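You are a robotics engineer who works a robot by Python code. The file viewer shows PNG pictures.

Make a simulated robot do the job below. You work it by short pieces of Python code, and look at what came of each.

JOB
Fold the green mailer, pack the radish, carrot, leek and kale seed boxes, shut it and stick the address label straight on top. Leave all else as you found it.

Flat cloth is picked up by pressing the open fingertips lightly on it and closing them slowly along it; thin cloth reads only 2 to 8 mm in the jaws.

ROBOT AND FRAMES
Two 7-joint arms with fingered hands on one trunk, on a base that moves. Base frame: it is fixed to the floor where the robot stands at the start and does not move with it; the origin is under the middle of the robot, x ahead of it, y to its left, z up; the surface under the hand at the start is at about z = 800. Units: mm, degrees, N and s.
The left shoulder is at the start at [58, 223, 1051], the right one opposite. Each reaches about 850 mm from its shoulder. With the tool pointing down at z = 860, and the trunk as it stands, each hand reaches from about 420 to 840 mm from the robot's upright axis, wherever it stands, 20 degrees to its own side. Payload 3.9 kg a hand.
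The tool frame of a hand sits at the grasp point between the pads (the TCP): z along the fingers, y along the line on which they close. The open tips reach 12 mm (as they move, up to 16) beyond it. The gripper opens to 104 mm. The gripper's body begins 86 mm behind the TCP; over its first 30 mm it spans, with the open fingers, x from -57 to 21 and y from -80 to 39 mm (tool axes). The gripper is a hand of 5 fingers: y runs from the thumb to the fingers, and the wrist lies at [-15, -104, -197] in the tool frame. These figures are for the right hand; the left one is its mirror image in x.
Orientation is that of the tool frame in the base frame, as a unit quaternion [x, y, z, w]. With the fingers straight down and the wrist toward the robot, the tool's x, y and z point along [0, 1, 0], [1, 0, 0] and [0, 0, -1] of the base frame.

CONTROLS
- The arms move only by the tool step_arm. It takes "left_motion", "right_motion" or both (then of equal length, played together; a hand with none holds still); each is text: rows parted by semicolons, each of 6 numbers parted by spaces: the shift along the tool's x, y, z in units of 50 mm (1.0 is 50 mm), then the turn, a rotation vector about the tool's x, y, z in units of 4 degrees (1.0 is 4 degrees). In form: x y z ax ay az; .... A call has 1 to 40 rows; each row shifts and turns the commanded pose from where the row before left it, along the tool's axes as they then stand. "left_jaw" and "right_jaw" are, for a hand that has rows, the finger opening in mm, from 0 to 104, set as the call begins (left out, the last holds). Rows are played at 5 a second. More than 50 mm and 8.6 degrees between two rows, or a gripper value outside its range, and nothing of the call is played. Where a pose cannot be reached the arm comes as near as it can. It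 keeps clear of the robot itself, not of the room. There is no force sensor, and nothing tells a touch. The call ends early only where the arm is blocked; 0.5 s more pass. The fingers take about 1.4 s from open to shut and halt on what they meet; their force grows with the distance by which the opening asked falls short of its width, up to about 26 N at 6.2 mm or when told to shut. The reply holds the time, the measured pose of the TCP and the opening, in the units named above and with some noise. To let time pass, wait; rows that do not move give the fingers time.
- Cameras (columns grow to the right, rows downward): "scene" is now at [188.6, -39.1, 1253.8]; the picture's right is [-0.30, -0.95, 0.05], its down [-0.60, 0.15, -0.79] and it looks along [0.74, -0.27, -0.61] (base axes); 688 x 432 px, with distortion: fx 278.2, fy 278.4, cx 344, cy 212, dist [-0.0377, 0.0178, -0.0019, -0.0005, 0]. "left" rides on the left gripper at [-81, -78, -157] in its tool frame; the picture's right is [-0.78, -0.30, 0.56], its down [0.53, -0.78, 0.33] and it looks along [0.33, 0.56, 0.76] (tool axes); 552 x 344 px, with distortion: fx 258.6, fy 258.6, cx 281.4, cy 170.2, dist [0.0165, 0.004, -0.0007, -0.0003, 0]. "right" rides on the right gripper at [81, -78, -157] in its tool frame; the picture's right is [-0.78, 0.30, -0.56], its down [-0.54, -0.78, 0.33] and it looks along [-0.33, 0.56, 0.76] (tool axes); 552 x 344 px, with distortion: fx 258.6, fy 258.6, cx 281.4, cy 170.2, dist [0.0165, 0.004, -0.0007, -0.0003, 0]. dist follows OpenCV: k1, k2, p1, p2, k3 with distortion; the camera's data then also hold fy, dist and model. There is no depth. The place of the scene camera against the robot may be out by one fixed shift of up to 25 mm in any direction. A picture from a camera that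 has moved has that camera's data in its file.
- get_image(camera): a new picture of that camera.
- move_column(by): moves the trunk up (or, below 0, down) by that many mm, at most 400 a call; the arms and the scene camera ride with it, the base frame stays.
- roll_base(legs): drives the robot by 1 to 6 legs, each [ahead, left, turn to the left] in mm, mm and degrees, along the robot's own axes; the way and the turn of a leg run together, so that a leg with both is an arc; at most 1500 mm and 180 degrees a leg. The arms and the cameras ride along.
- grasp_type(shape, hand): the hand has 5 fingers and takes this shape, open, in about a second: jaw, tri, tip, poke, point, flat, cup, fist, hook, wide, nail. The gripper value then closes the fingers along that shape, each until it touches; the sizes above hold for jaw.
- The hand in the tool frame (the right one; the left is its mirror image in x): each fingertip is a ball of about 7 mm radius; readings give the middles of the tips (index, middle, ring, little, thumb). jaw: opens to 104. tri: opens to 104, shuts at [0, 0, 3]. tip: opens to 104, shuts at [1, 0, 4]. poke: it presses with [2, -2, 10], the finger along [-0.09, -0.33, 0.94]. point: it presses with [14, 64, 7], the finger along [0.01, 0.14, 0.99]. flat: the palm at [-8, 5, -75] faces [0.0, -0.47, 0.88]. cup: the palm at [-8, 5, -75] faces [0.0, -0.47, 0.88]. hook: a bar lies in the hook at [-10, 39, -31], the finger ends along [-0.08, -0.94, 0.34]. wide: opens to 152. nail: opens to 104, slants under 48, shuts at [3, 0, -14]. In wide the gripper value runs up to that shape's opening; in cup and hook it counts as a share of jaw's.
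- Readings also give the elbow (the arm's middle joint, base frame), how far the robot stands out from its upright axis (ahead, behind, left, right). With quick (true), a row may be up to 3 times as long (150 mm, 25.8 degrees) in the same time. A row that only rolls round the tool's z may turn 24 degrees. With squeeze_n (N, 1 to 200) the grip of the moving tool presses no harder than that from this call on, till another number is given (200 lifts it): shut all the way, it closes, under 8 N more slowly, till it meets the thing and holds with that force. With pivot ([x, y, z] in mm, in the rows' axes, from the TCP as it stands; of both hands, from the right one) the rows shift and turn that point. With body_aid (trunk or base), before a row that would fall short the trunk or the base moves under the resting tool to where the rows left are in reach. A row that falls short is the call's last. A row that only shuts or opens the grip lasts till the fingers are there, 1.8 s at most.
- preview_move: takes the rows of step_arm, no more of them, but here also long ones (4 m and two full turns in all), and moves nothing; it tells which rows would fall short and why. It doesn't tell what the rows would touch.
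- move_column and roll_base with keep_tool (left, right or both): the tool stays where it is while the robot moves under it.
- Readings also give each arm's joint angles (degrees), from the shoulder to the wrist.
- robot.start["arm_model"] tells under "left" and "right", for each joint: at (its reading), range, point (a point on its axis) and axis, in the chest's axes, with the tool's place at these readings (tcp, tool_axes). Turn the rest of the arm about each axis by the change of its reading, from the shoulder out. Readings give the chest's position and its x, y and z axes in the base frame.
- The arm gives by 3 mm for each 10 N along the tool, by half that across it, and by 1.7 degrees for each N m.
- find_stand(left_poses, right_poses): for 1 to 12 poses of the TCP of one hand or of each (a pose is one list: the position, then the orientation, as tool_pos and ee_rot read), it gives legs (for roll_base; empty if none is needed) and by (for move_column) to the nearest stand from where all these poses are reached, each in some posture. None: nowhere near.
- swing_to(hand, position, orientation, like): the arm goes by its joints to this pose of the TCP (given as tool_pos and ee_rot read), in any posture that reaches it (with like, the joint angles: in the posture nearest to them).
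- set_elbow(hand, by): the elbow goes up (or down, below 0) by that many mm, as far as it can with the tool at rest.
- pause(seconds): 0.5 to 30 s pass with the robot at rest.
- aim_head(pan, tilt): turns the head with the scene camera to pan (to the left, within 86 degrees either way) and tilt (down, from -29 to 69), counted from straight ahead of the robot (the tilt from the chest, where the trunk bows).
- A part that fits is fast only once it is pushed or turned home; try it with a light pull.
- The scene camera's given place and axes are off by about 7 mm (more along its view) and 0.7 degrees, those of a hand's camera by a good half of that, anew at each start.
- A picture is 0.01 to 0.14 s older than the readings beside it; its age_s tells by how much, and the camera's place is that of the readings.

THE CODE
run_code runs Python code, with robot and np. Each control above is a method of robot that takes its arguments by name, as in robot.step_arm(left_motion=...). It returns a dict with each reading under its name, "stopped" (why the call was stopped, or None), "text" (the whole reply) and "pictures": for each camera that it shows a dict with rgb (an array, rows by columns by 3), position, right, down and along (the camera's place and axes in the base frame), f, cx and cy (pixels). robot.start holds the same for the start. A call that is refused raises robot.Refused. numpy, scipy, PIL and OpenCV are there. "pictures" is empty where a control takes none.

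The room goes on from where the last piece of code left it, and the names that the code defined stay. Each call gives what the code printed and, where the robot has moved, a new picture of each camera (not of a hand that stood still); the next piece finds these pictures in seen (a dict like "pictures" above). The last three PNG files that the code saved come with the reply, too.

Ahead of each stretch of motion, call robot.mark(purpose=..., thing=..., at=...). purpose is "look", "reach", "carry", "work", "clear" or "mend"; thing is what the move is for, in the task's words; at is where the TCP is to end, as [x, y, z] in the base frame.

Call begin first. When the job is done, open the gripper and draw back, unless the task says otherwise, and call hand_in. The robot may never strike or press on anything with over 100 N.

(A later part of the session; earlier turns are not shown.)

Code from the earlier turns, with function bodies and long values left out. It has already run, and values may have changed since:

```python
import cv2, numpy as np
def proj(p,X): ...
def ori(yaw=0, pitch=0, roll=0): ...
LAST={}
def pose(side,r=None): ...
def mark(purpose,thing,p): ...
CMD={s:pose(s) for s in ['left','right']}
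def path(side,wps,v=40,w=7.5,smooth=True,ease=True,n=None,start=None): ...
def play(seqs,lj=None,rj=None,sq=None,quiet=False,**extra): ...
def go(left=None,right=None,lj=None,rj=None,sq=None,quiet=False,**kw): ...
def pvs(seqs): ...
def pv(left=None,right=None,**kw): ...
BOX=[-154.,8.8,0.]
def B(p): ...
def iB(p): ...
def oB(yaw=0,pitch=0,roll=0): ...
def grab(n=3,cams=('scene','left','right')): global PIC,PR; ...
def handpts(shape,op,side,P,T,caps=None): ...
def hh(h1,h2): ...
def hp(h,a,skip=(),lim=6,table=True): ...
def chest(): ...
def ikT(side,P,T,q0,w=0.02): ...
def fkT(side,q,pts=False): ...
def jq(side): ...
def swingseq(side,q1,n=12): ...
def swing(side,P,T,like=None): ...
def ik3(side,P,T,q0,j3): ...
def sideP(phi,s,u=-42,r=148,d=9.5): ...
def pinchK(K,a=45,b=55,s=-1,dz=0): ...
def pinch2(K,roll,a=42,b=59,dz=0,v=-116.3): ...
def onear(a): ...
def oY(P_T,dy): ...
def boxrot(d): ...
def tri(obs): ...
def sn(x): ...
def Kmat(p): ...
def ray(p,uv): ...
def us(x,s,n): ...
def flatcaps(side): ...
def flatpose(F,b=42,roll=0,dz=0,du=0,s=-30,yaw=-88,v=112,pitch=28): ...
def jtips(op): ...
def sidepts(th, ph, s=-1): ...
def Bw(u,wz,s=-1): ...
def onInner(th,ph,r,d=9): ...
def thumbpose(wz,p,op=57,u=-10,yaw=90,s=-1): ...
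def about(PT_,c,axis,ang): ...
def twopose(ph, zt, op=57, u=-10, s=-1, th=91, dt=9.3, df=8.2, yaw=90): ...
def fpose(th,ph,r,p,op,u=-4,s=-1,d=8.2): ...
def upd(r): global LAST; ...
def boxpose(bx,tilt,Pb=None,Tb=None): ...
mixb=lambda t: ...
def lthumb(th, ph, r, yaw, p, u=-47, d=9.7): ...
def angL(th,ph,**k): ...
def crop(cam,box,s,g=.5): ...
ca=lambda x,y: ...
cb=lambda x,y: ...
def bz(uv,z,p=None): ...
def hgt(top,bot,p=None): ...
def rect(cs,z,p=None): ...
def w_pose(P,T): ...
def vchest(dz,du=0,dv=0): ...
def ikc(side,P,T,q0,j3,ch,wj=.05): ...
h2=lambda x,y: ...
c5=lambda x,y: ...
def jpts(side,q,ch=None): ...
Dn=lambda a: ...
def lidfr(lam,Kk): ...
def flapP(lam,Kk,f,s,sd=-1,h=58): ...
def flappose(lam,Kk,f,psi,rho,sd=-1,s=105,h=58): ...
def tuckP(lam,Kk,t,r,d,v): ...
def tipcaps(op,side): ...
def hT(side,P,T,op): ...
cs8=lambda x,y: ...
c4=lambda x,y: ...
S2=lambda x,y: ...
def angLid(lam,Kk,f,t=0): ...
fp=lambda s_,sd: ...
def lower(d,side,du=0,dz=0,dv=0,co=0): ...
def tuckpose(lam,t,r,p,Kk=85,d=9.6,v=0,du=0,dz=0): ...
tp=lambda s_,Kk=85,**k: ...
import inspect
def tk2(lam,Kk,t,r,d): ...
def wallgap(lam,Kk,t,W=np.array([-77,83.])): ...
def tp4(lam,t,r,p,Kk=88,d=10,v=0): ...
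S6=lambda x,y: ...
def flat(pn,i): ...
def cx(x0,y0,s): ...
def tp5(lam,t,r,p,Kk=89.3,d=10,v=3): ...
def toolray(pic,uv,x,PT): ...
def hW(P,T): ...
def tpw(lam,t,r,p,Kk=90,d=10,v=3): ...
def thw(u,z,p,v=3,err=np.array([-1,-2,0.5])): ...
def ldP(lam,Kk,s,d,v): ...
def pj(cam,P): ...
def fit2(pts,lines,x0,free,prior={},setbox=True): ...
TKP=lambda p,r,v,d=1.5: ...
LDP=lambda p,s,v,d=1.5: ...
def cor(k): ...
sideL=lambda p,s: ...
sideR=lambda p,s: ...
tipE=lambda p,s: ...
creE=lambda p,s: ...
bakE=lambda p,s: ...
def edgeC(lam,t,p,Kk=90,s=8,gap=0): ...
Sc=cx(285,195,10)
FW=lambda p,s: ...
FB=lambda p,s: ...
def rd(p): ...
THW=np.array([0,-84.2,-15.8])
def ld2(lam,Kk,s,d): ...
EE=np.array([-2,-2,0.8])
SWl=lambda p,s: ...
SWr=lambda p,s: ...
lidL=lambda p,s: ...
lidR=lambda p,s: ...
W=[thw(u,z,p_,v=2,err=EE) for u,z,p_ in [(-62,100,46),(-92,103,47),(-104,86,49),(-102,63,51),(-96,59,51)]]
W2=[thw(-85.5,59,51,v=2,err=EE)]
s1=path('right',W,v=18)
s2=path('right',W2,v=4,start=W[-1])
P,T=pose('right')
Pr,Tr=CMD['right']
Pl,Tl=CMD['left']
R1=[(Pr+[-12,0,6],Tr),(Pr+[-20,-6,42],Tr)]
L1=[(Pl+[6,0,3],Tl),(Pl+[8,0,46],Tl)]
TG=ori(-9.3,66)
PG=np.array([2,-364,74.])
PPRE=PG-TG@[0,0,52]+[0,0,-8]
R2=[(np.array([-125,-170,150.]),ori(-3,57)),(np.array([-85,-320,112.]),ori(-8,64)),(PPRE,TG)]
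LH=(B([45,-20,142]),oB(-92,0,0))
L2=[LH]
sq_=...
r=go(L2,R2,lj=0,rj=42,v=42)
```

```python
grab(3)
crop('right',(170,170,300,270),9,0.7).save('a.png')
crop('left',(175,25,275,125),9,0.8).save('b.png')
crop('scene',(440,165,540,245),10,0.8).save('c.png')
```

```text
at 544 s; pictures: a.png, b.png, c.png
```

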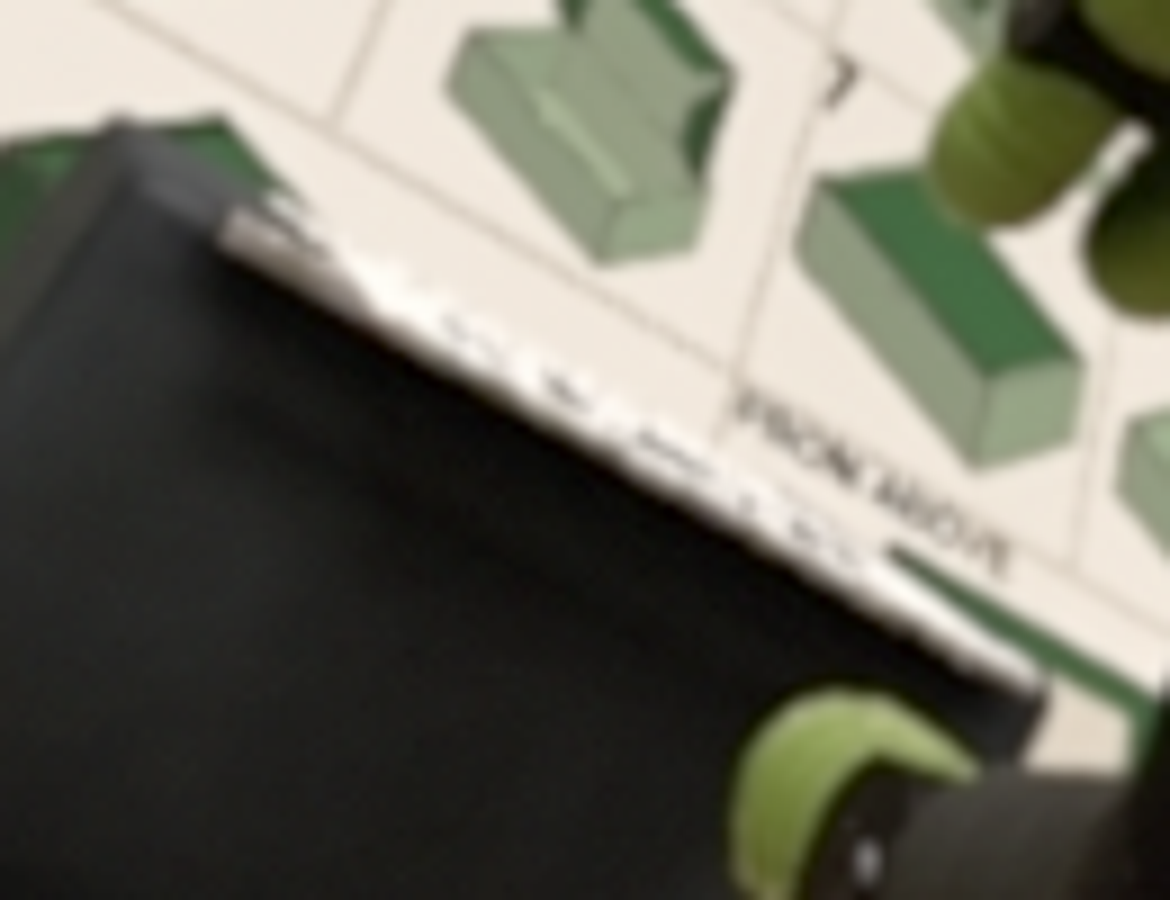

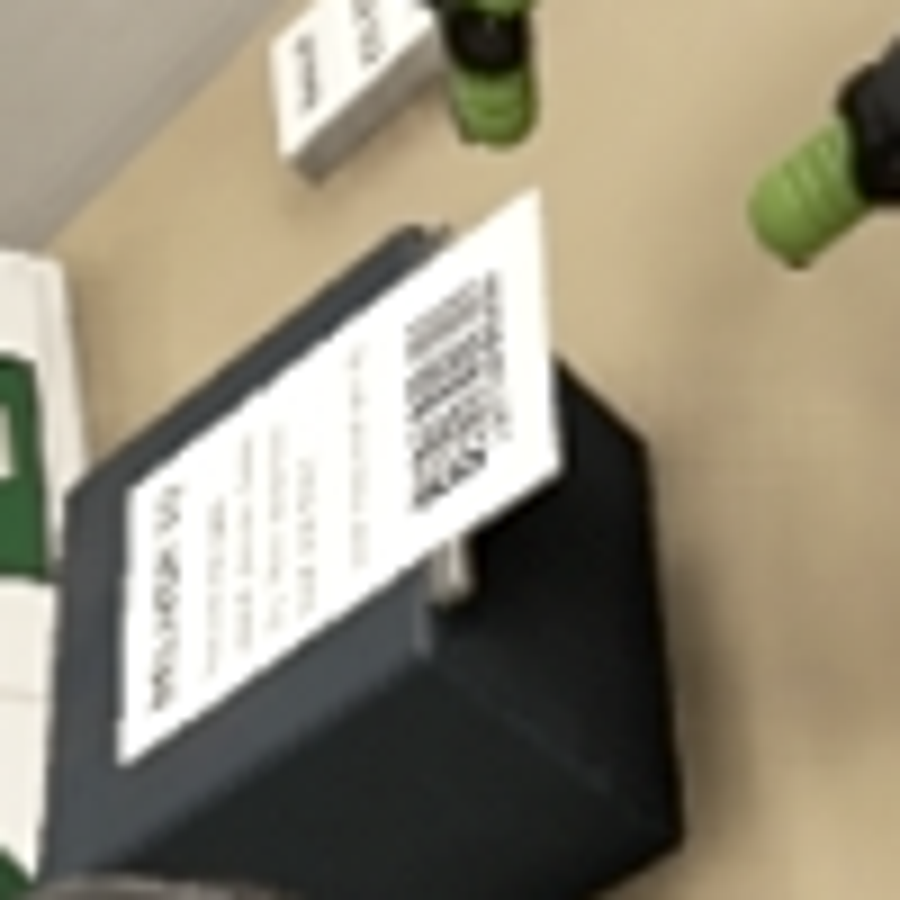

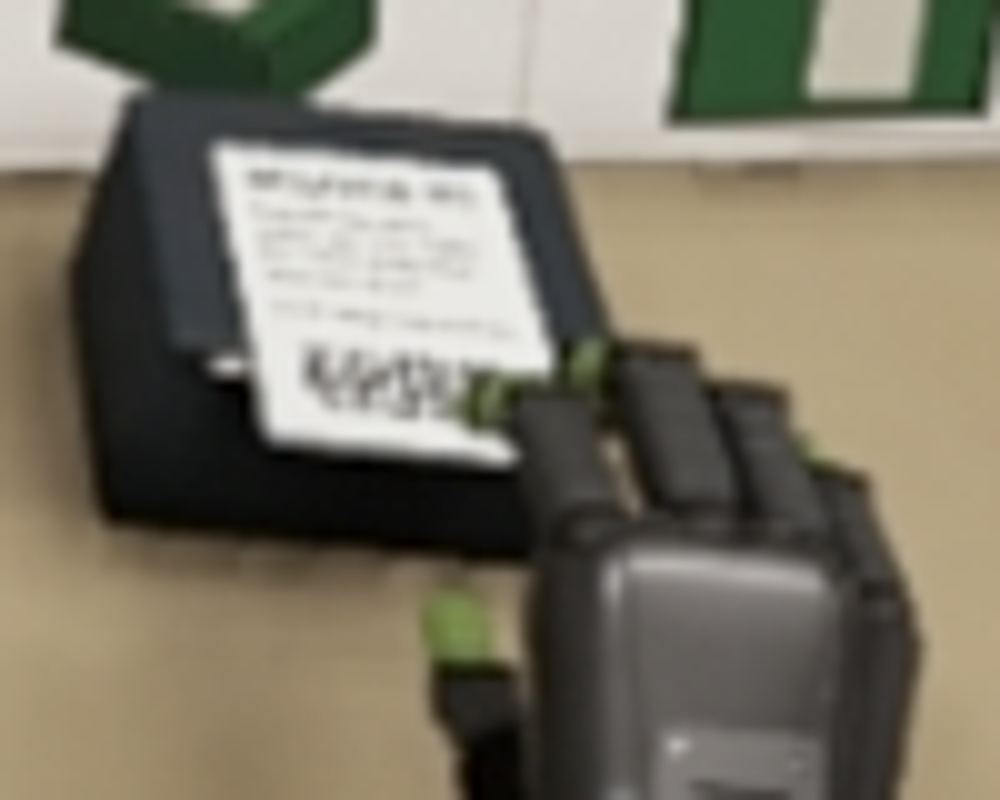

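```python
La=cx(175,25,9);Sb=cx(440,165,10);Ra=cx(170,170,9)
Lc,Scn,Rc=PIC['left'],PIC['scene'],PIC['right']
LBL={}
for n,o in [('BL',[(Lc,La(120,765)),(Scn,Sb(213,146)),(Rc,Ra(265,195))]),('BR',[(Lc,La(132,490)),(Scn,Sb(493,172))]),('FL',[(Lc,La(562,470)),(Scn,Sb(270,441)),(Rc,Ra(378,305))]),('FR',[(Lc,La(538,190)),(Rc,Ra(1040,690))]),('bar',[(Lc,La(450,600)),(Scn,Sb(213,368)),(Rc,Ra(228,228))])]:
    X,e=tri(o);LBL[n]=X;print(n,X.round(1),e)
P,T=pose('right');ft=np.array(LAST['right_fingertips'])
print('thumb',tri([(Lc,La(795,208)),(Scn,Sb(457,625))]),(P+T@ft[4]).round(1))
print('index',tri([(Lc,La(495,112)),(Scn,Sb(480,400))]),(P+T@ft[0]).round(1))
for n,(a_,b_) in dict(L=('FL','BL'),R=('FR','BR'),F=('FL','FR'),Bk=('BL','BR')).items():
    d=LBL[b_]-LBL[a_];print(n,np.linalg.norm(d).round(1),np.degrees(np.arctan2(d[1],d[0])).round(1))
```

```text
Traceback (most recent call last):
  File "code228", line 6, in <module>
    X,e=tri(o);LBL[n]=X;print(n,X.round(1),e)
        ~~~^^^
  File "code91", line 6, in tri
    d=np.array(ray(p,uv),float).ravel();d=d/np.linalg.norm(d);o=np.array(p['position'],float);Q=np.eye(3)-np.outer(d,d);M+=Q;b+=Q@o;Ls.append((Q,o))
               ~~~^^^^^^
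  File "code92", line 4, in ray
    d=np.c_[u,np.ones(len(u))]@Rc(p)
                               ~~^^^
TypeError: 'dict' object is not callable
at 544 s; pictures: none, as the robot has not moved
```

```python
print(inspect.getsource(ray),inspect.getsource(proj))
def Rc(p): return np.array([p['right'],p['down'],p['along']],float)
pL,pS,pR=PIC['left'],PIC['scene'],PIC['right']
X=B([0,0,80]);uv=pj('scene',X);print(bz(uv,80,pS)-X)
LBL={}
for n,o in [('BL',[(pL,La(120,765)),(pS,Sb(213,146)),(pR,Ra(265,195))]),('BR',[(pL,La(132,490)),(pS,Sb(493,172))]),('FL',[(pL,La(562,470)),(pS,Sb(270,441)),(pR,Ra(378,305))]),('FR',[(pL,La(538,190)),(pR,Ra(1040,690))]),('bar',[(pL,La(450,600)),(pS,Sb(213,368)),(pR,Ra(228,228))])]:
    X,e=tri(o);LBL[n]=X;print(n,X.round(1),e)
P,T=pose('right');ft=np.array(LAST['right_fingertips'])
print('thumb',tri([(pL,La(795,208)),(pS,Sb(457,625))]),(P+T@ft[4]).round(1))
print('index',tri([(pL,La(495,112)),(pS,Sb(480,400))]),(P+T@ft[0]).round(1))
for n,(a_,b_) in dict(L=('FL','BL'),R=('FR','BR'),F=('FL','FR'),Bk=('BL','BR')).items():
    d=LBL[b_]-LBL[a_];print(n,np.linalg.norm(d).round(1),np.degrees(np.arctan2(d[1],d[0])).round(1))
```

```text
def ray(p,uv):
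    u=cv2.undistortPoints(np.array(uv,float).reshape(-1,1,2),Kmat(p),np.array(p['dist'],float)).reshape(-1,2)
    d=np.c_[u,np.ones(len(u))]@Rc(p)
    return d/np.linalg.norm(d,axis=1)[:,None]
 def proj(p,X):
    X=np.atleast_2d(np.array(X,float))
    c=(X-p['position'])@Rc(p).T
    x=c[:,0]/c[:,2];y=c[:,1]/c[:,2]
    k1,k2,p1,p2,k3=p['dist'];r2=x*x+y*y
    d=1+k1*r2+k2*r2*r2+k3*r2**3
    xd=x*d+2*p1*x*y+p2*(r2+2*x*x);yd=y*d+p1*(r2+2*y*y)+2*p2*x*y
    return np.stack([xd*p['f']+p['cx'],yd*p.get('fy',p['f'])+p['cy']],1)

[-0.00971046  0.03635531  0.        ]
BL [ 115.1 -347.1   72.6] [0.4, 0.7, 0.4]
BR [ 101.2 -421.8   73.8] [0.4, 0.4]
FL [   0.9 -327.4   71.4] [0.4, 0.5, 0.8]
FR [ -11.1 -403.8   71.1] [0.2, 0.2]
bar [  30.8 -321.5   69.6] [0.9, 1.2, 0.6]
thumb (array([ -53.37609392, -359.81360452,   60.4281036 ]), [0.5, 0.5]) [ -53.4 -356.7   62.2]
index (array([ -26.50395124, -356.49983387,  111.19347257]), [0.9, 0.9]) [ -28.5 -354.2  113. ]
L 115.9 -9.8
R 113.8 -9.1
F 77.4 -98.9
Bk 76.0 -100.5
at 544 s; pictures: none, as the robot has not moved
```

```python
TG=ori(-9.7,66);dl=np.array([np.cos(np.radians(-9.5)),np.sin(np.radians(-9.5)),0])
PG=np.array([-6,-363.5,73.3])+10.5*dl-np.array([0,-1.9,1.3])
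print(PG)
mark('reach','address label',PG)
go(None,[(PG-20*dl+[0,0,3],TG),(PG,TG)],v=18)
r=play({'right':[CMD['right']]},rj=0,sq=12)
print(r['right_fingertips'],r['left_grip_width'],r['left_fingertips'])
grab(2)
crop('right',(130,130,380,330),4,0.7).save('a.png')
crop('left',(165,15,285,135),8,0.8).save('b.png')
crop('scene',(440,160,550,260),9,0.8).save('c.png')
```

```text
[   4.35599882 -363.33299986   72.        ]
right [   4.  -363.5   74.8] [-9.6 66.4 -0.3] err [-0.3 -0.1  2.8] [-0.2 -0.3 -0.2] w 41.8 q [64, 50, -114, 81, -54, -75, 145]
right [   4.7 -364.4   76.2] [-9.5 66.5 -0.1] err [ 0.4 -1.1  4.2] [-0.1 -0.5  0.1] w 0.1 q [64, 50, -114, 81, -54, -75, 145]
[[6.4, 5.6, 4.5], [-10.6, 7.5, 4.2], [-28.3, 5.9, -0.1], [-43.0, 3.1, -12.2], [-0.5, -7.1, 2.9]] 0.0 [[-2.1, 5.2, 3.9], [7.6, -2.6, -58.0], [25.1, -4.4, -67.0], [36.4, -5.7, -70.6], [3.8, -0.9, 1.8]]
at 547 s; pictures: scene, right, left, a.png, b.png, c.png
```

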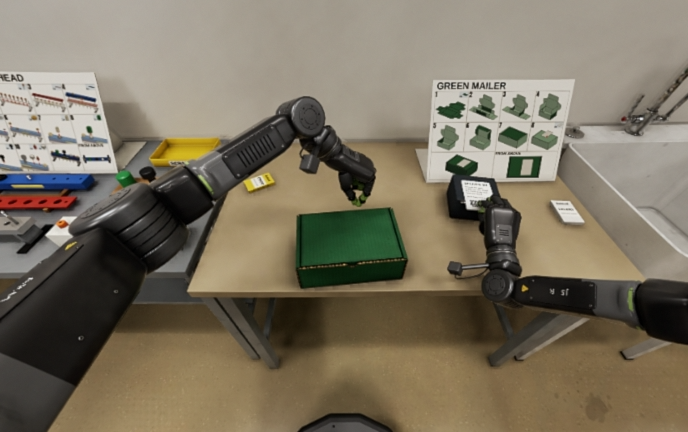

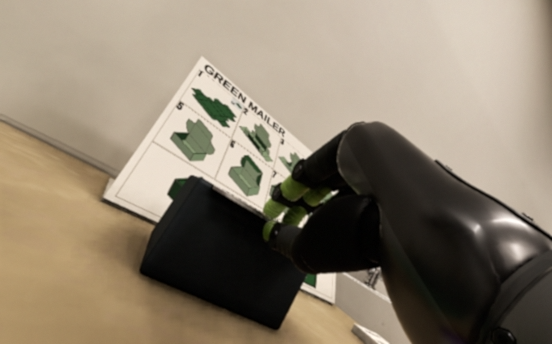

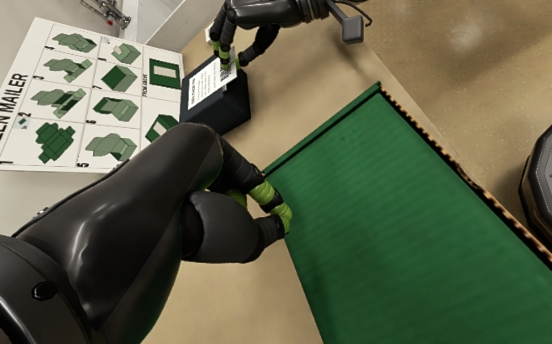

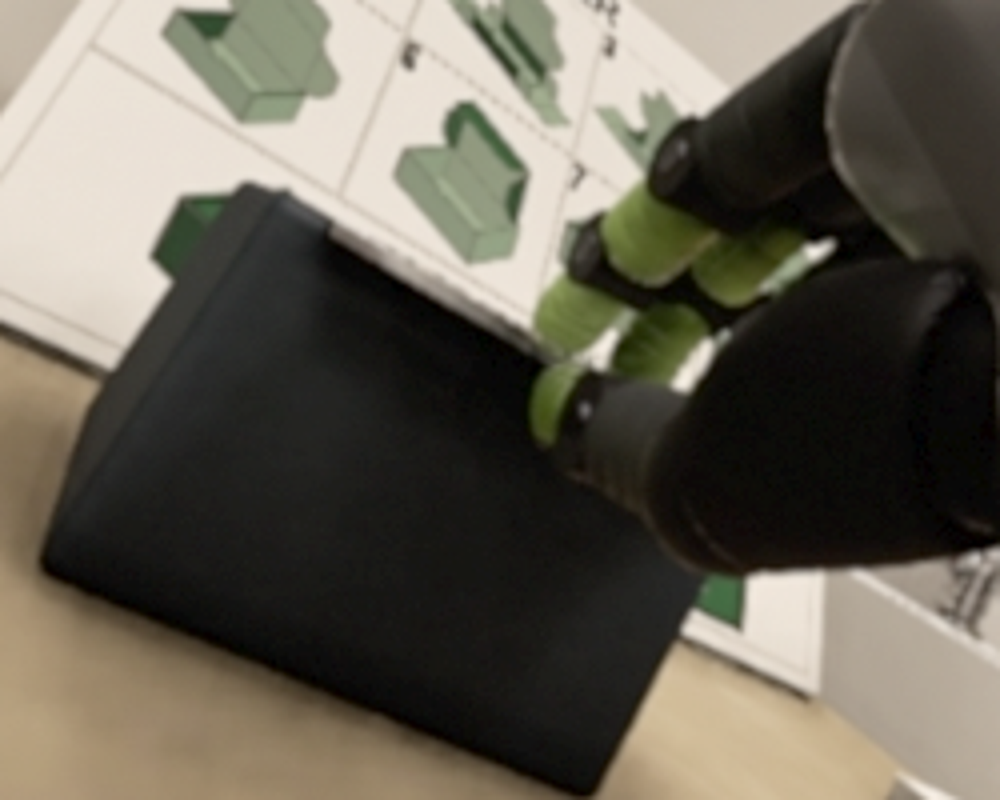

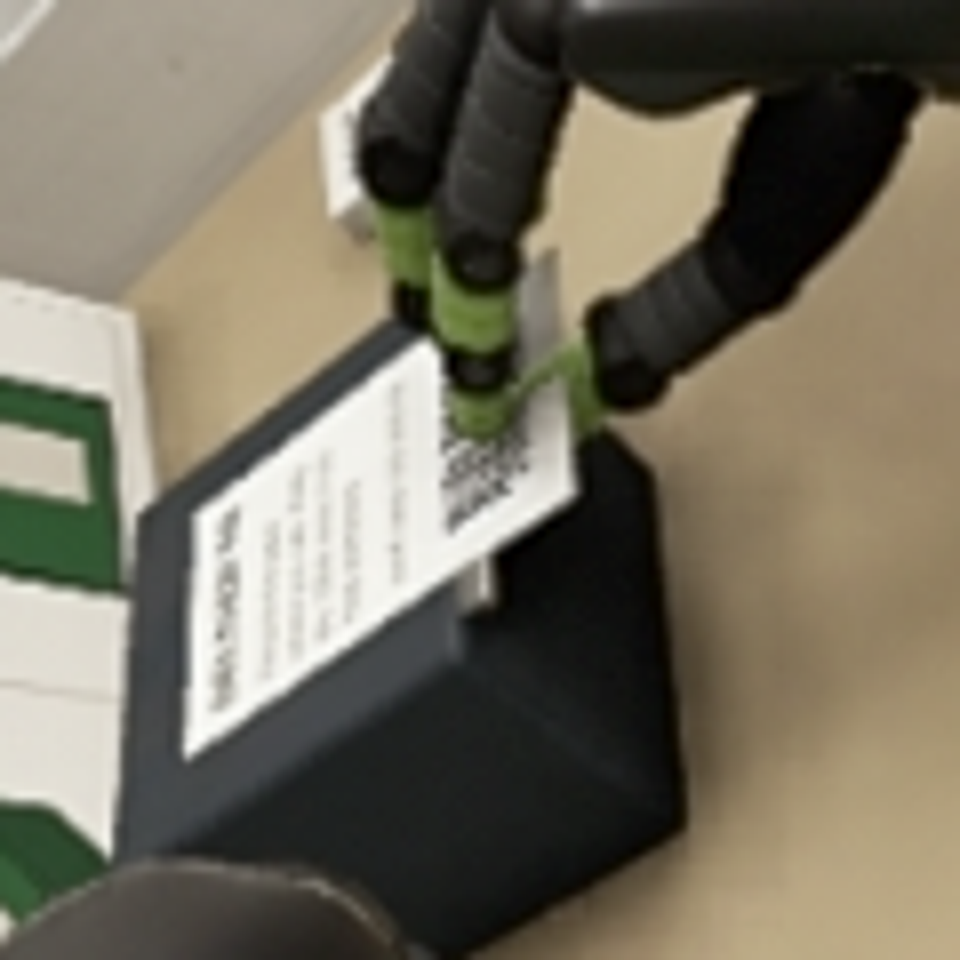

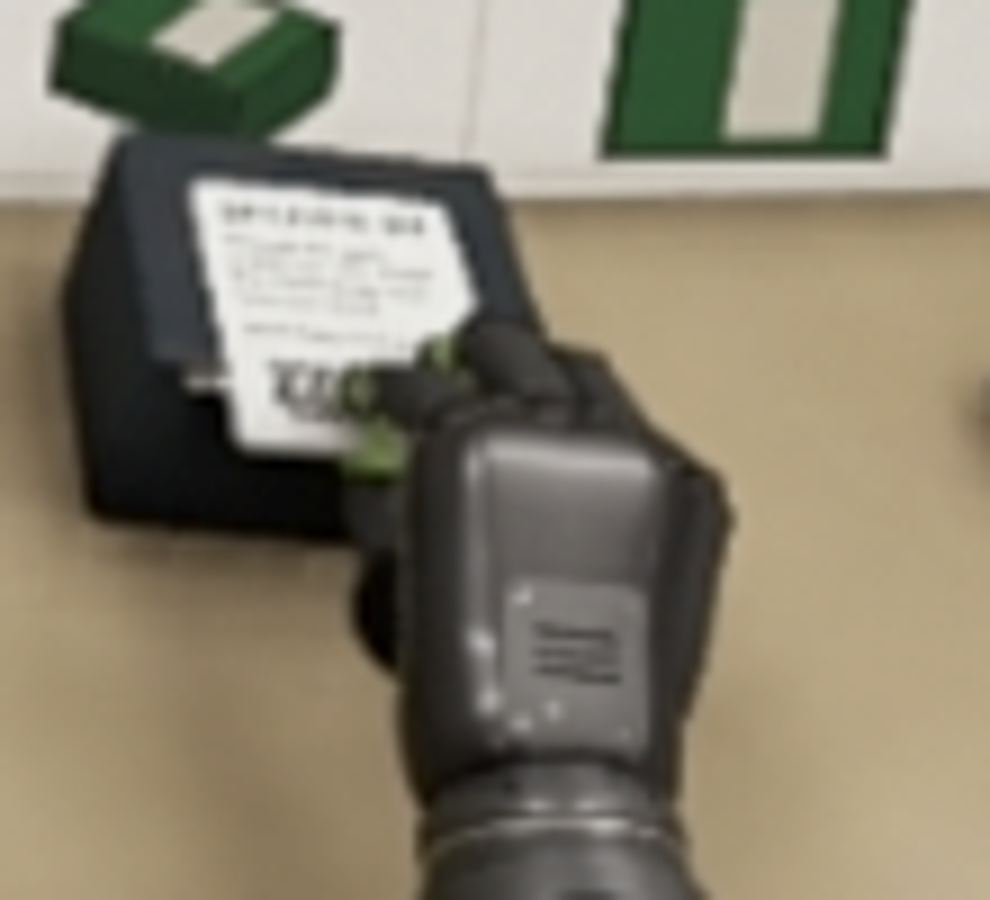

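```python
P0,T0=CMD['right']
W=[(P0+1*dl+[0,0,14],T0),(P0+2*dl+[0,0,32],ori(-9.7,67)),(P0-8*dl+[0,0,55],ori(-9.7,69)),(P0-25*dl+[0,8,72],ori(-9,70))]
mark('carry','address label',W[-1][0])
r=go(None,W,v=11)
print(r['right_fingertips'])
grab(2)
crop('right',(100,100,380,344),4,0.7).save('a.png')
crop('left',(150,0,290,135),7,0.8).save('b.png')
crop('scene',(435,140,565,260),8,0.8).save('c.png')
```

```text
right [ -21.3 -354.5  144.9] [-9.1 70.   0. ] err [-1.  -3.3  0.9] [ 0.  -0.  -0.1] w 0.1 q [69, 58, -113, 97, -55, -78, 137]
[[6.3, 4.7, 3.7], [-11.3, 4.8, 4.6], [-28.0, 5.7, -1.2], [-43.1, 3.0, -12.7], [0.4, -4.6, 1.5]]
at 550 s; pictures: scene, right, a.png, b.png, c.png
```

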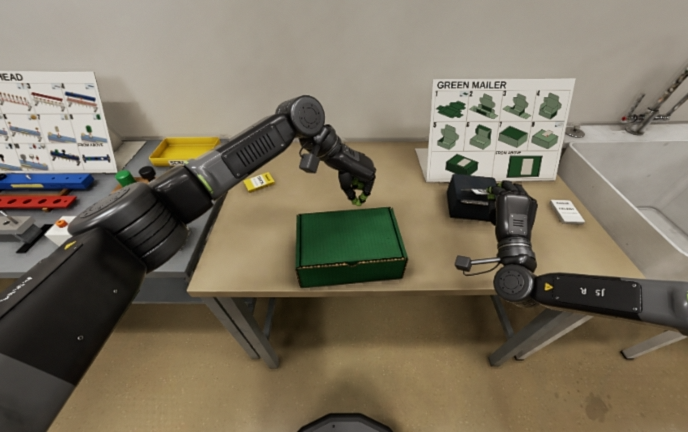

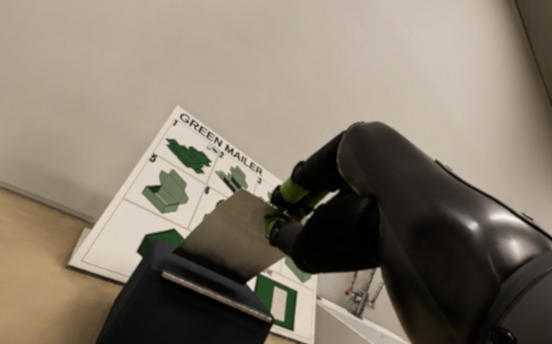

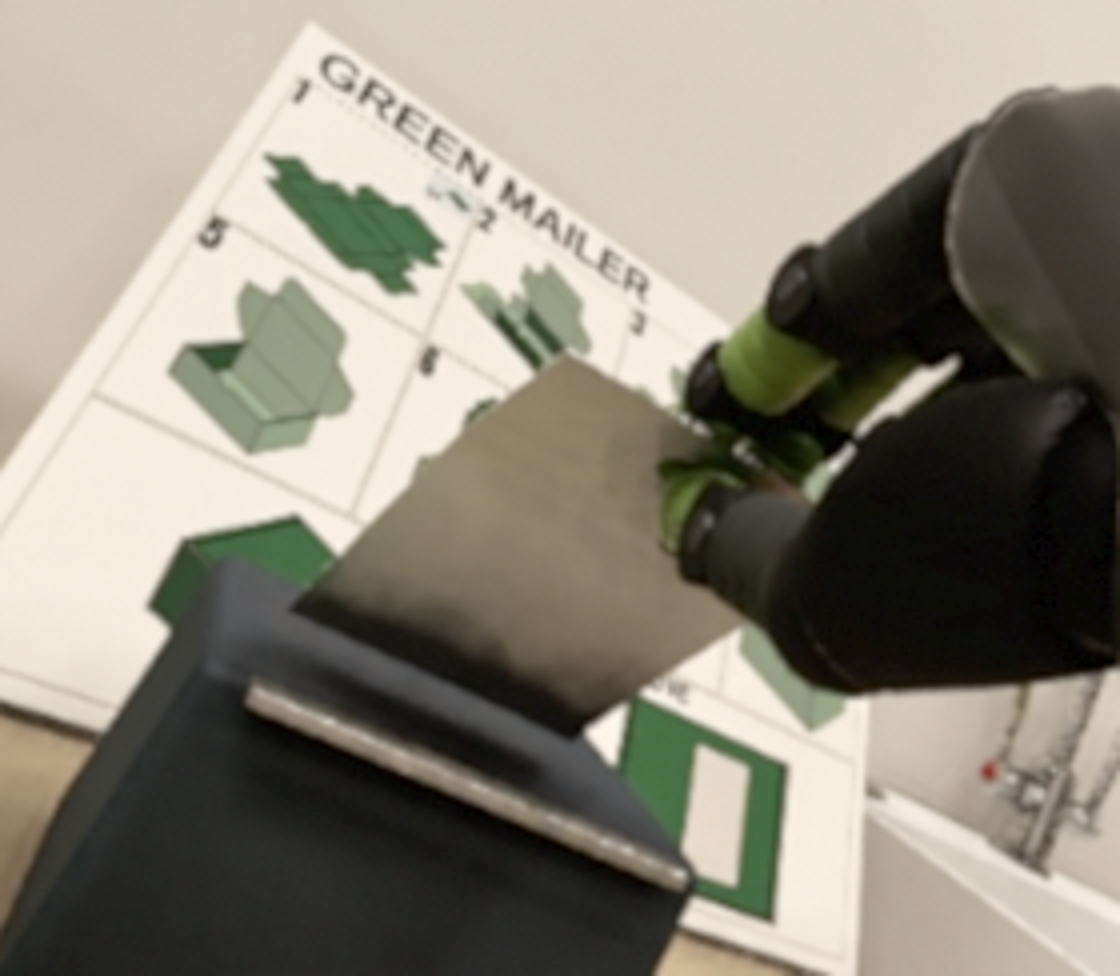

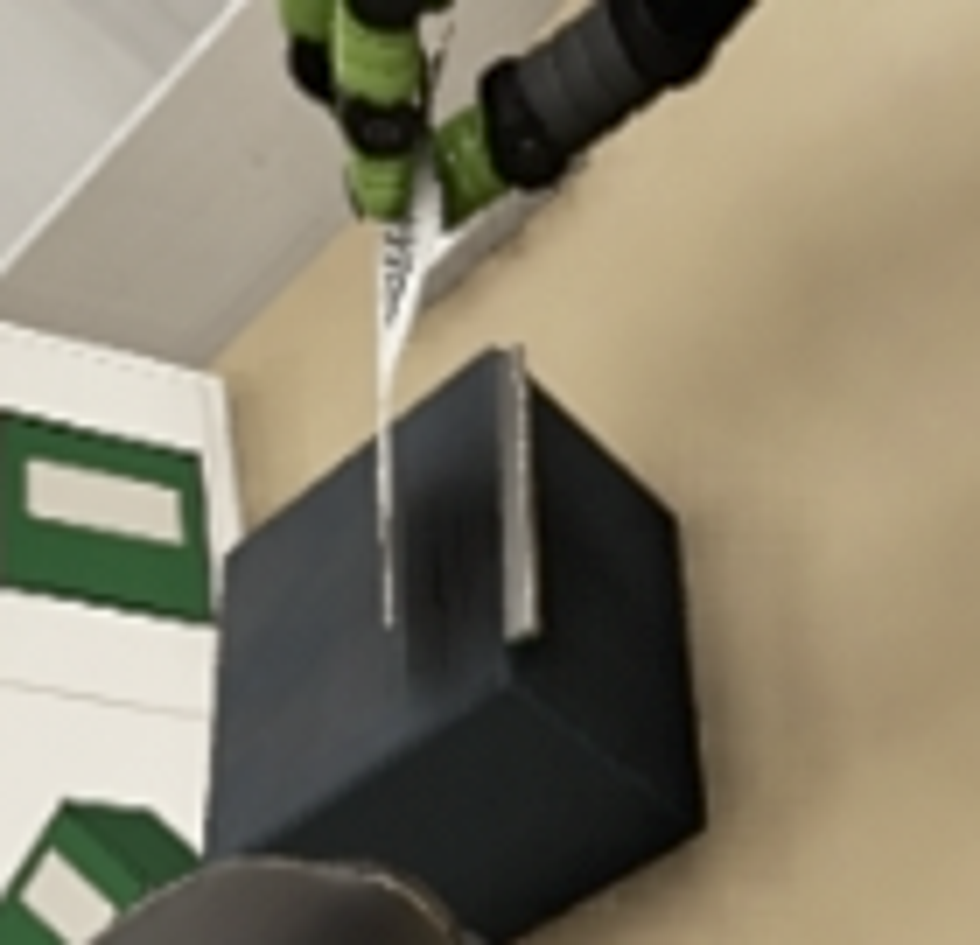

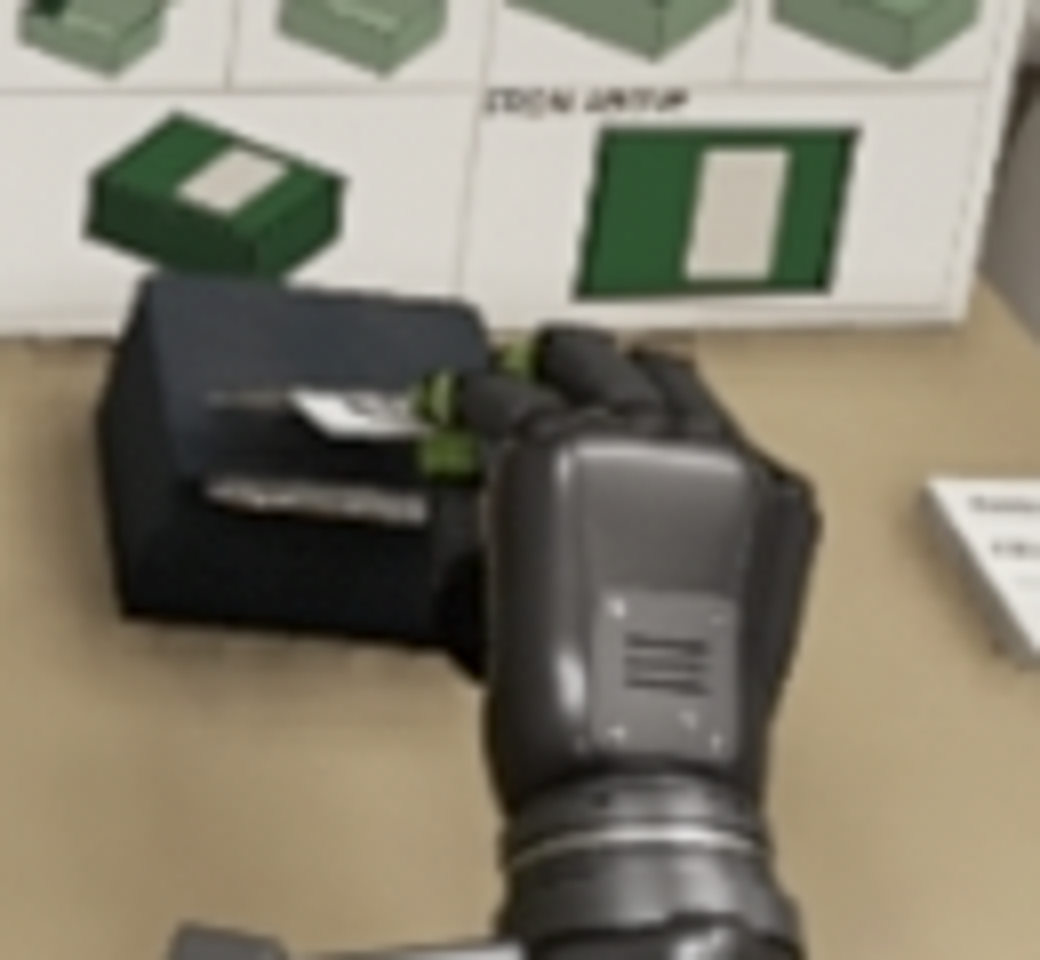

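```python
La=cx(150,0,7);Sb=cx(435,140,8);Ra=cx(100,100,4)
pL,pS,pR=PIC['left'],PIC['scene'],PIC['right']
P,T=pose('right')
for n,o in [('farL',[(pL,La(388,628)),(pS,Sb(208,400)),(pR,Ra(290,608))]),('nearL',[(pL,La(443,235)),(pS,Sb(330,436)),(pR,Ra(563,353))])]:
    X,e=tri(o);LBL[n]=X;print(n,X.round(1),e,'tool',(T.T@(X-P)).round(1))
X=bz(Ra(580,738),LBL['farL'][2],pR);print('farR same z',X,np.linalg.norm(X-LBL['farL']),(T.T@(X-P)).round(1))
xl=(T.T@(LBL['farL']-P))[0]
for uv in [(563,353),(470,428),(420,472),(355,540),(290,608)]: print(toolray(pR,Ra(*uv),37.5,(P,T)))
print('right edge');
for uv in [(745,622),(660,675),(580,730)]: print(toolray(pR,Ra(*uv),-39,(P,T)))
```

```text
farL [  55.4 -325.7   85.8] [3.3, 2.4, 3.1] tool [ 40.5 -31.3  87. ]
nearL [ -24.4 -316.1  146.6] [1.2, 1.2, 1.0] tool [37.5 -1.5 -9.2]
farR same z [  30.99917326 -389.59302483   85.75419476] 68.4192656515083 [-26.4 -36.1  73.9]
[37.5 -0.6 -9.6]
[37.5 -5.  25.7]
[37.5 -9.2 47.6]
[ 37.5 -19.3  75.3]
[ 37.5 -31.  107.3]
right edge
[-39.   -6.9  41.3]
[-39.  -17.1  71.3]
[-39.  -29.4 102.9]
at 550 s; pictures: none, as the robot has not moved
```

```python
crop('scene',(285,195,420,295),10,0.6).save('a.png')
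crop('left',(252,60,552,344),4,0.6).save('b.png')
```

```text
at 550 s; pictures: a.png, b.png
```

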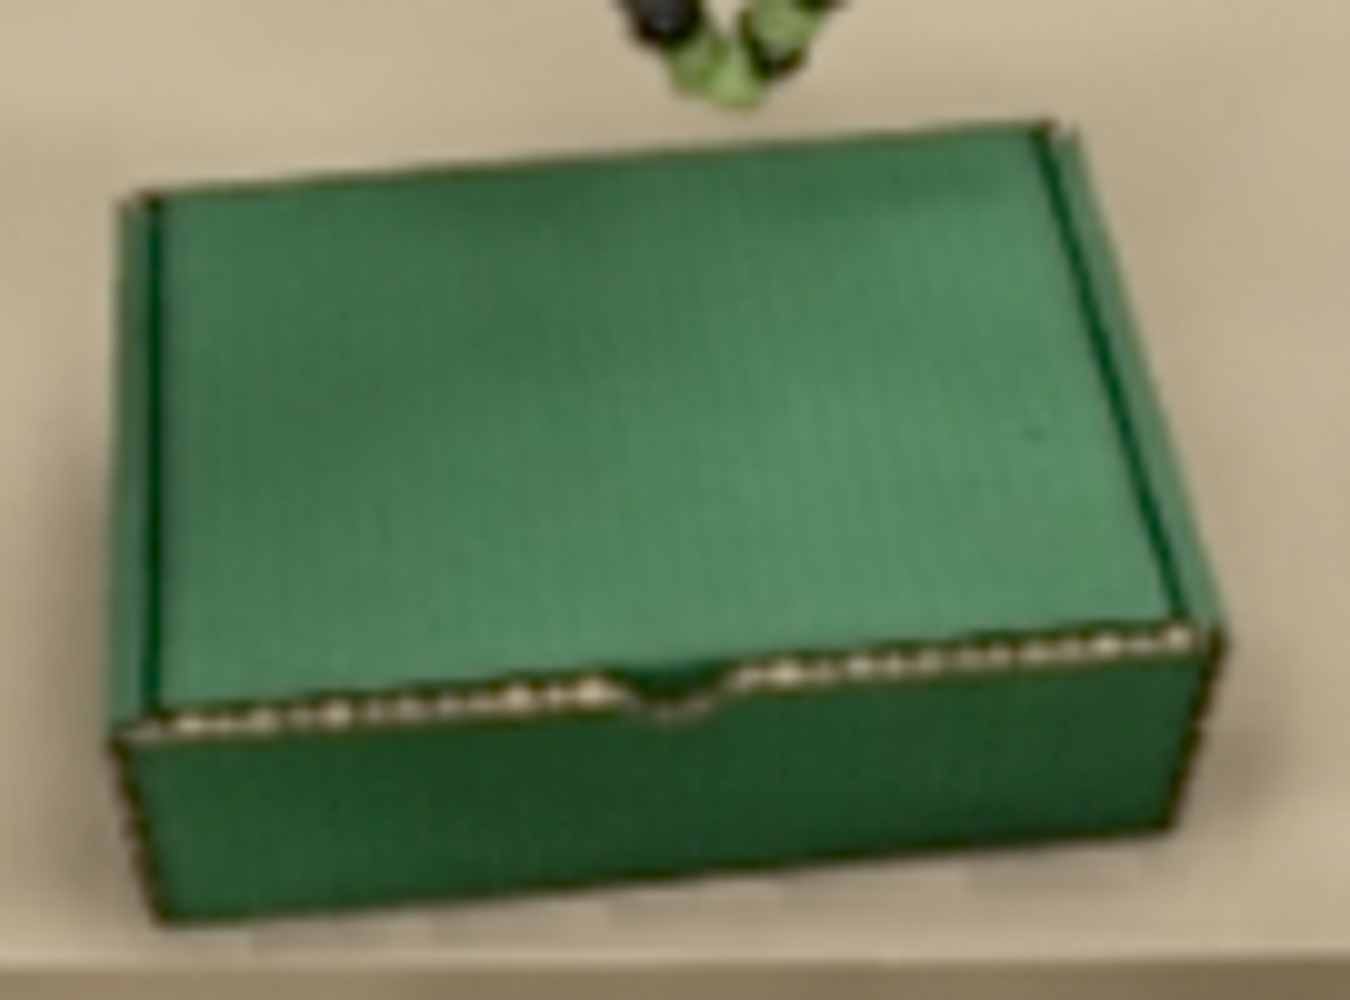

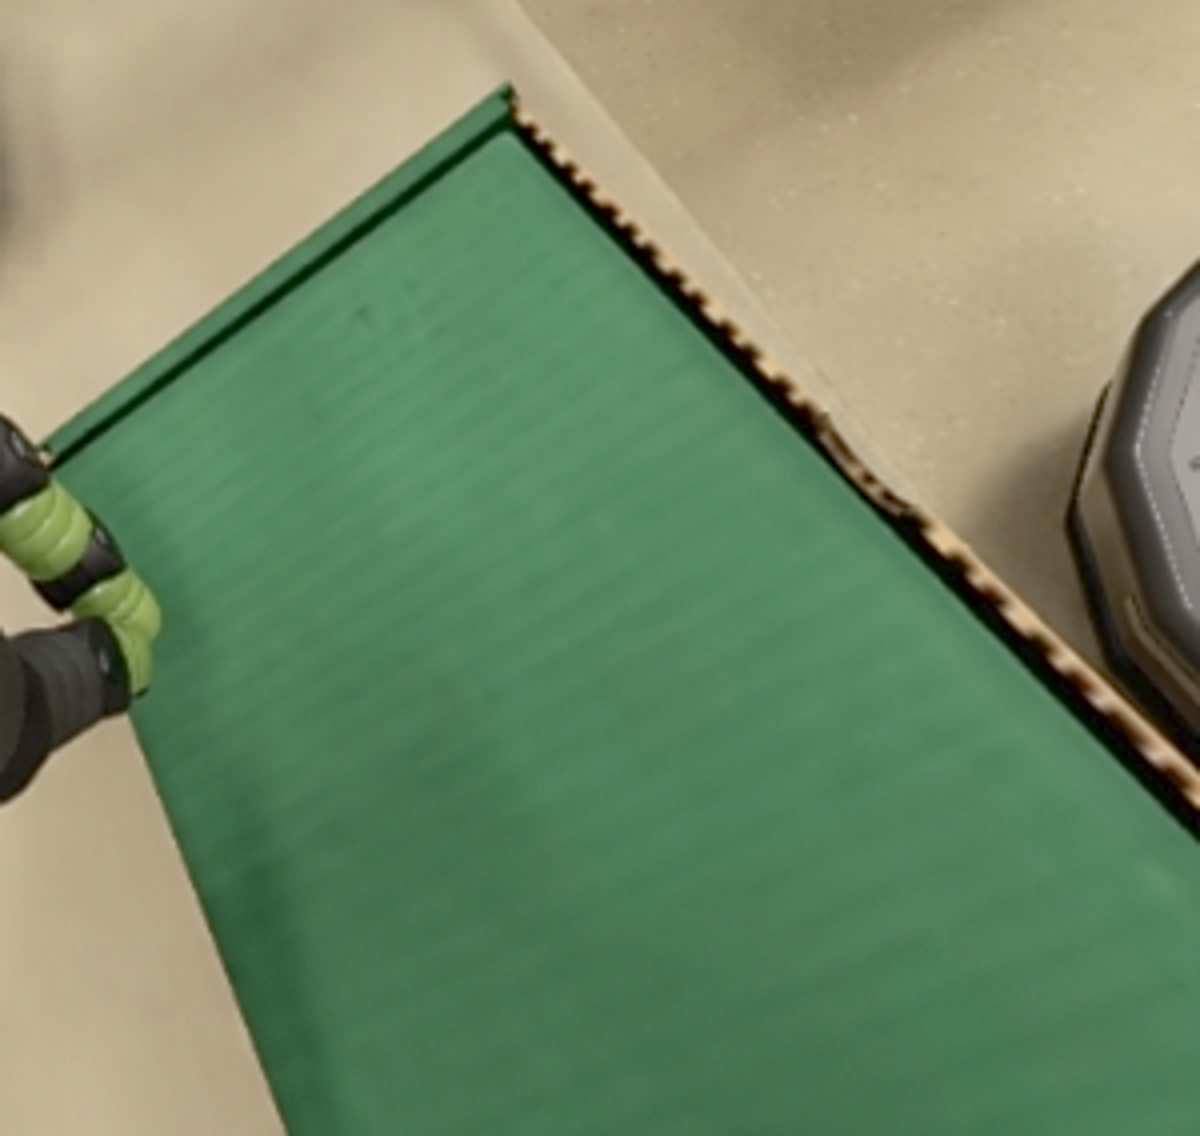

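```python
Lb=cx(252,60,4)
pts=[('scene',lambda p:LDP(p,0,107),Sc(166,196)),('scene',lambda p:LDP(p,0,-107),Sc(1030,127)),('scene',lambda p:LDP(p,149.5,107),Sc(163,705)),('scene',lambda p:LDP(p,149.5,-107),Sc(1170,616)),
('scene',lambda p:B([-77,120.5,0.5]),Sc(157,925)),('scene',lambda p:B([-77,-120.5,0.5]),Sc(1173,828)),('scene',lambda p:B([76.5,120.5,82]),Sc(120,207)),('scene',lambda p:B([76.5,-120.5,82]),Sc(1077,138)),
('left',lambda p:LDP(p,149.5,-107),Lb(510,129)),('left',lambda p:LDP(p,0,-107),Lb(52,474)),('left',lambda p:B([-76.5,-120.5,82]),Lb(510,82))]
lines=[('left',creE,Lb(1200,845)),('left',creE,Lb(800,440)),('left',bakE,Lb(132,712)),('left',bakE,Lb(288,1132)),('left',FW,Lb(1170,775)),('left',FW,Lb(690,290)),('scene',FW,Sc(200,725)),('scene',FW,Sc(1110,645))]
p=fit2(pts,lines,dict(lam=0,K=88,t=88,Fu=-77,Fz=81,Lt=72.4,R=22,hw=102.5),['u','v','a','K','lam','Fu','sx','sy','lx','ly'],prior=dict(sx=(-.8,1),sy=(-.5,1),lx=(1.4,2),ly=(2.8,2),Fu=(-77,2)))
PB=dict(p);print('lid u from',ld2(p['lam'],p['K'],149.5,1.5),'to',ld2(p['lam'],p['K'],0,1.5))
for c,uvs in [('scene',[Sc(166,196),Sc(1030,127),Sc(1170,616),Sc(163,705)])]:
    Q=np.array([bz(uv,83.5,PIC[c]) for uv in uvs]);print(Q.round(1),np.degrees(np.arctan2(*(Q[0]-Q[1])[[1,0]]))-90,np.degrees(np.arctan2(*(Q[3]-Q[2])[[1,0]]))-90,np.degrees(np.arctan2(*(Q[0]-Q[3])[[1,0]])),np.degrees(np.arctan2(*(Q[1]-Q[2])[[1,0]])))
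ER=np.array([-1,-2.5,1.])
HV=(B([-24,-20,83.5+62.7+12])-ER,oB(0,70))
W=[(np.array([-65,-250,165.]),ori(-4,70)),(B([-24,-80,165])-ER,oB(-1,70)),HV]
print(HV[0],ikc('right',*HV,[69,58,-113,97,-55,-78,137],-110,chest()),hh(handpts('jaw',0,'right',*HV),hT('left',*pose('left'),0)))
pv(None,W,v=32)
```

```text
{'u': -87.2, 'v': -23.5, 'a': 4.6, 'K': 87.9, 'lam': -0.0, 'Fu': -74.4, 'sx': -0.8, 'sy': 0.7, 'lx': 2.2, 'ly': 2.8} res [ 0.5 -1.  -0.3 -0.2  0.2 -0.4 -0.4  0.2 -0.9  0.5  0.5  1.2 -0.3 -0.4  0.5 -0.4  0.3 -0.  -1.6  0.6 -0.9  0.2  0.5 -1.  -0.4 -0.4 -0.  -0.3  0.3 -0.1 -0.
  1.2  0.4 -0.   1.3]
lid u from [-69.98950641  83.34982015] to [79.51046415 83.4436535 ]
[[ -22.2   92.4   83.5]
 [  -2.4 -122.    83.5]
 [-149.6 -134.6   83.5]
 [-168.3   79.4   83.5]] 5.266236333579698 5.00181955904857 5.078786842559599 4.895885124155151
[-108.55426655  -42.88384742  157.2       ] ([62, 26, -110, 110, -54, -95, 108], np.float64(0.0)) (47, 'midT', 'idx')
12 rows: every row is in reach
right fingertips at the last pose, as now bent (base frame): [[514.0, -85.0, 961.0], [510.0, -102.0, 962.0], [502.0, -117.0, 963.0], [487.0, -129.0, 964.0], [507.0, -90.0, 953.0]]
at 550 s; pictures: scene
```

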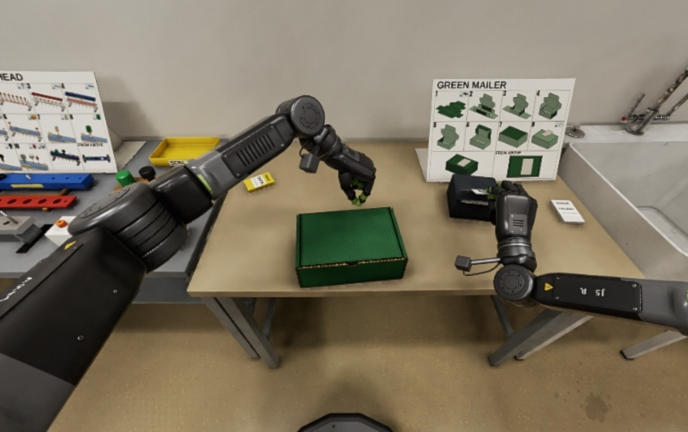

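```python
BOX[2]=4.8
HV=(B([-24,-20,83.5+62.7+13])-ER,oB(0,70))
W=[(np.array([-65,-250,166.]),ori(-4,70)),(B([-24,-80,165])-ER,oB(-1,70)),HV]
mark('carry','address label',HV[0])
r=go(None,W,v=30)
print(r['right_fingertips'])
grab(2)
crop('right',(60,120,380,344),4,0.6).save('a.png')
crop('left',(232,60,552,344),4,0.8).save('b.png')
crop('scene',(285,180,425,295),10,0.7).save('c.png')
```

```text
right [-108.7  -44.5  159.1] [ 4.8 70.1  0.2] err [-0.2 -1.5  0.9] [ 0.1 -0.1  0.2] w 0.1 q [64, 27, -111, 111, -54, -96, 109]
[[6.3, 4.7, 3.7], [-11.3, 4.8, 4.6], [-28.0, 5.7, -1.2], [-43.1, 3.0, -12.7], [0.4, -4.6, 1.5]]
at 553 s; pictures: scene, right, a.png, b.png, c.png
```

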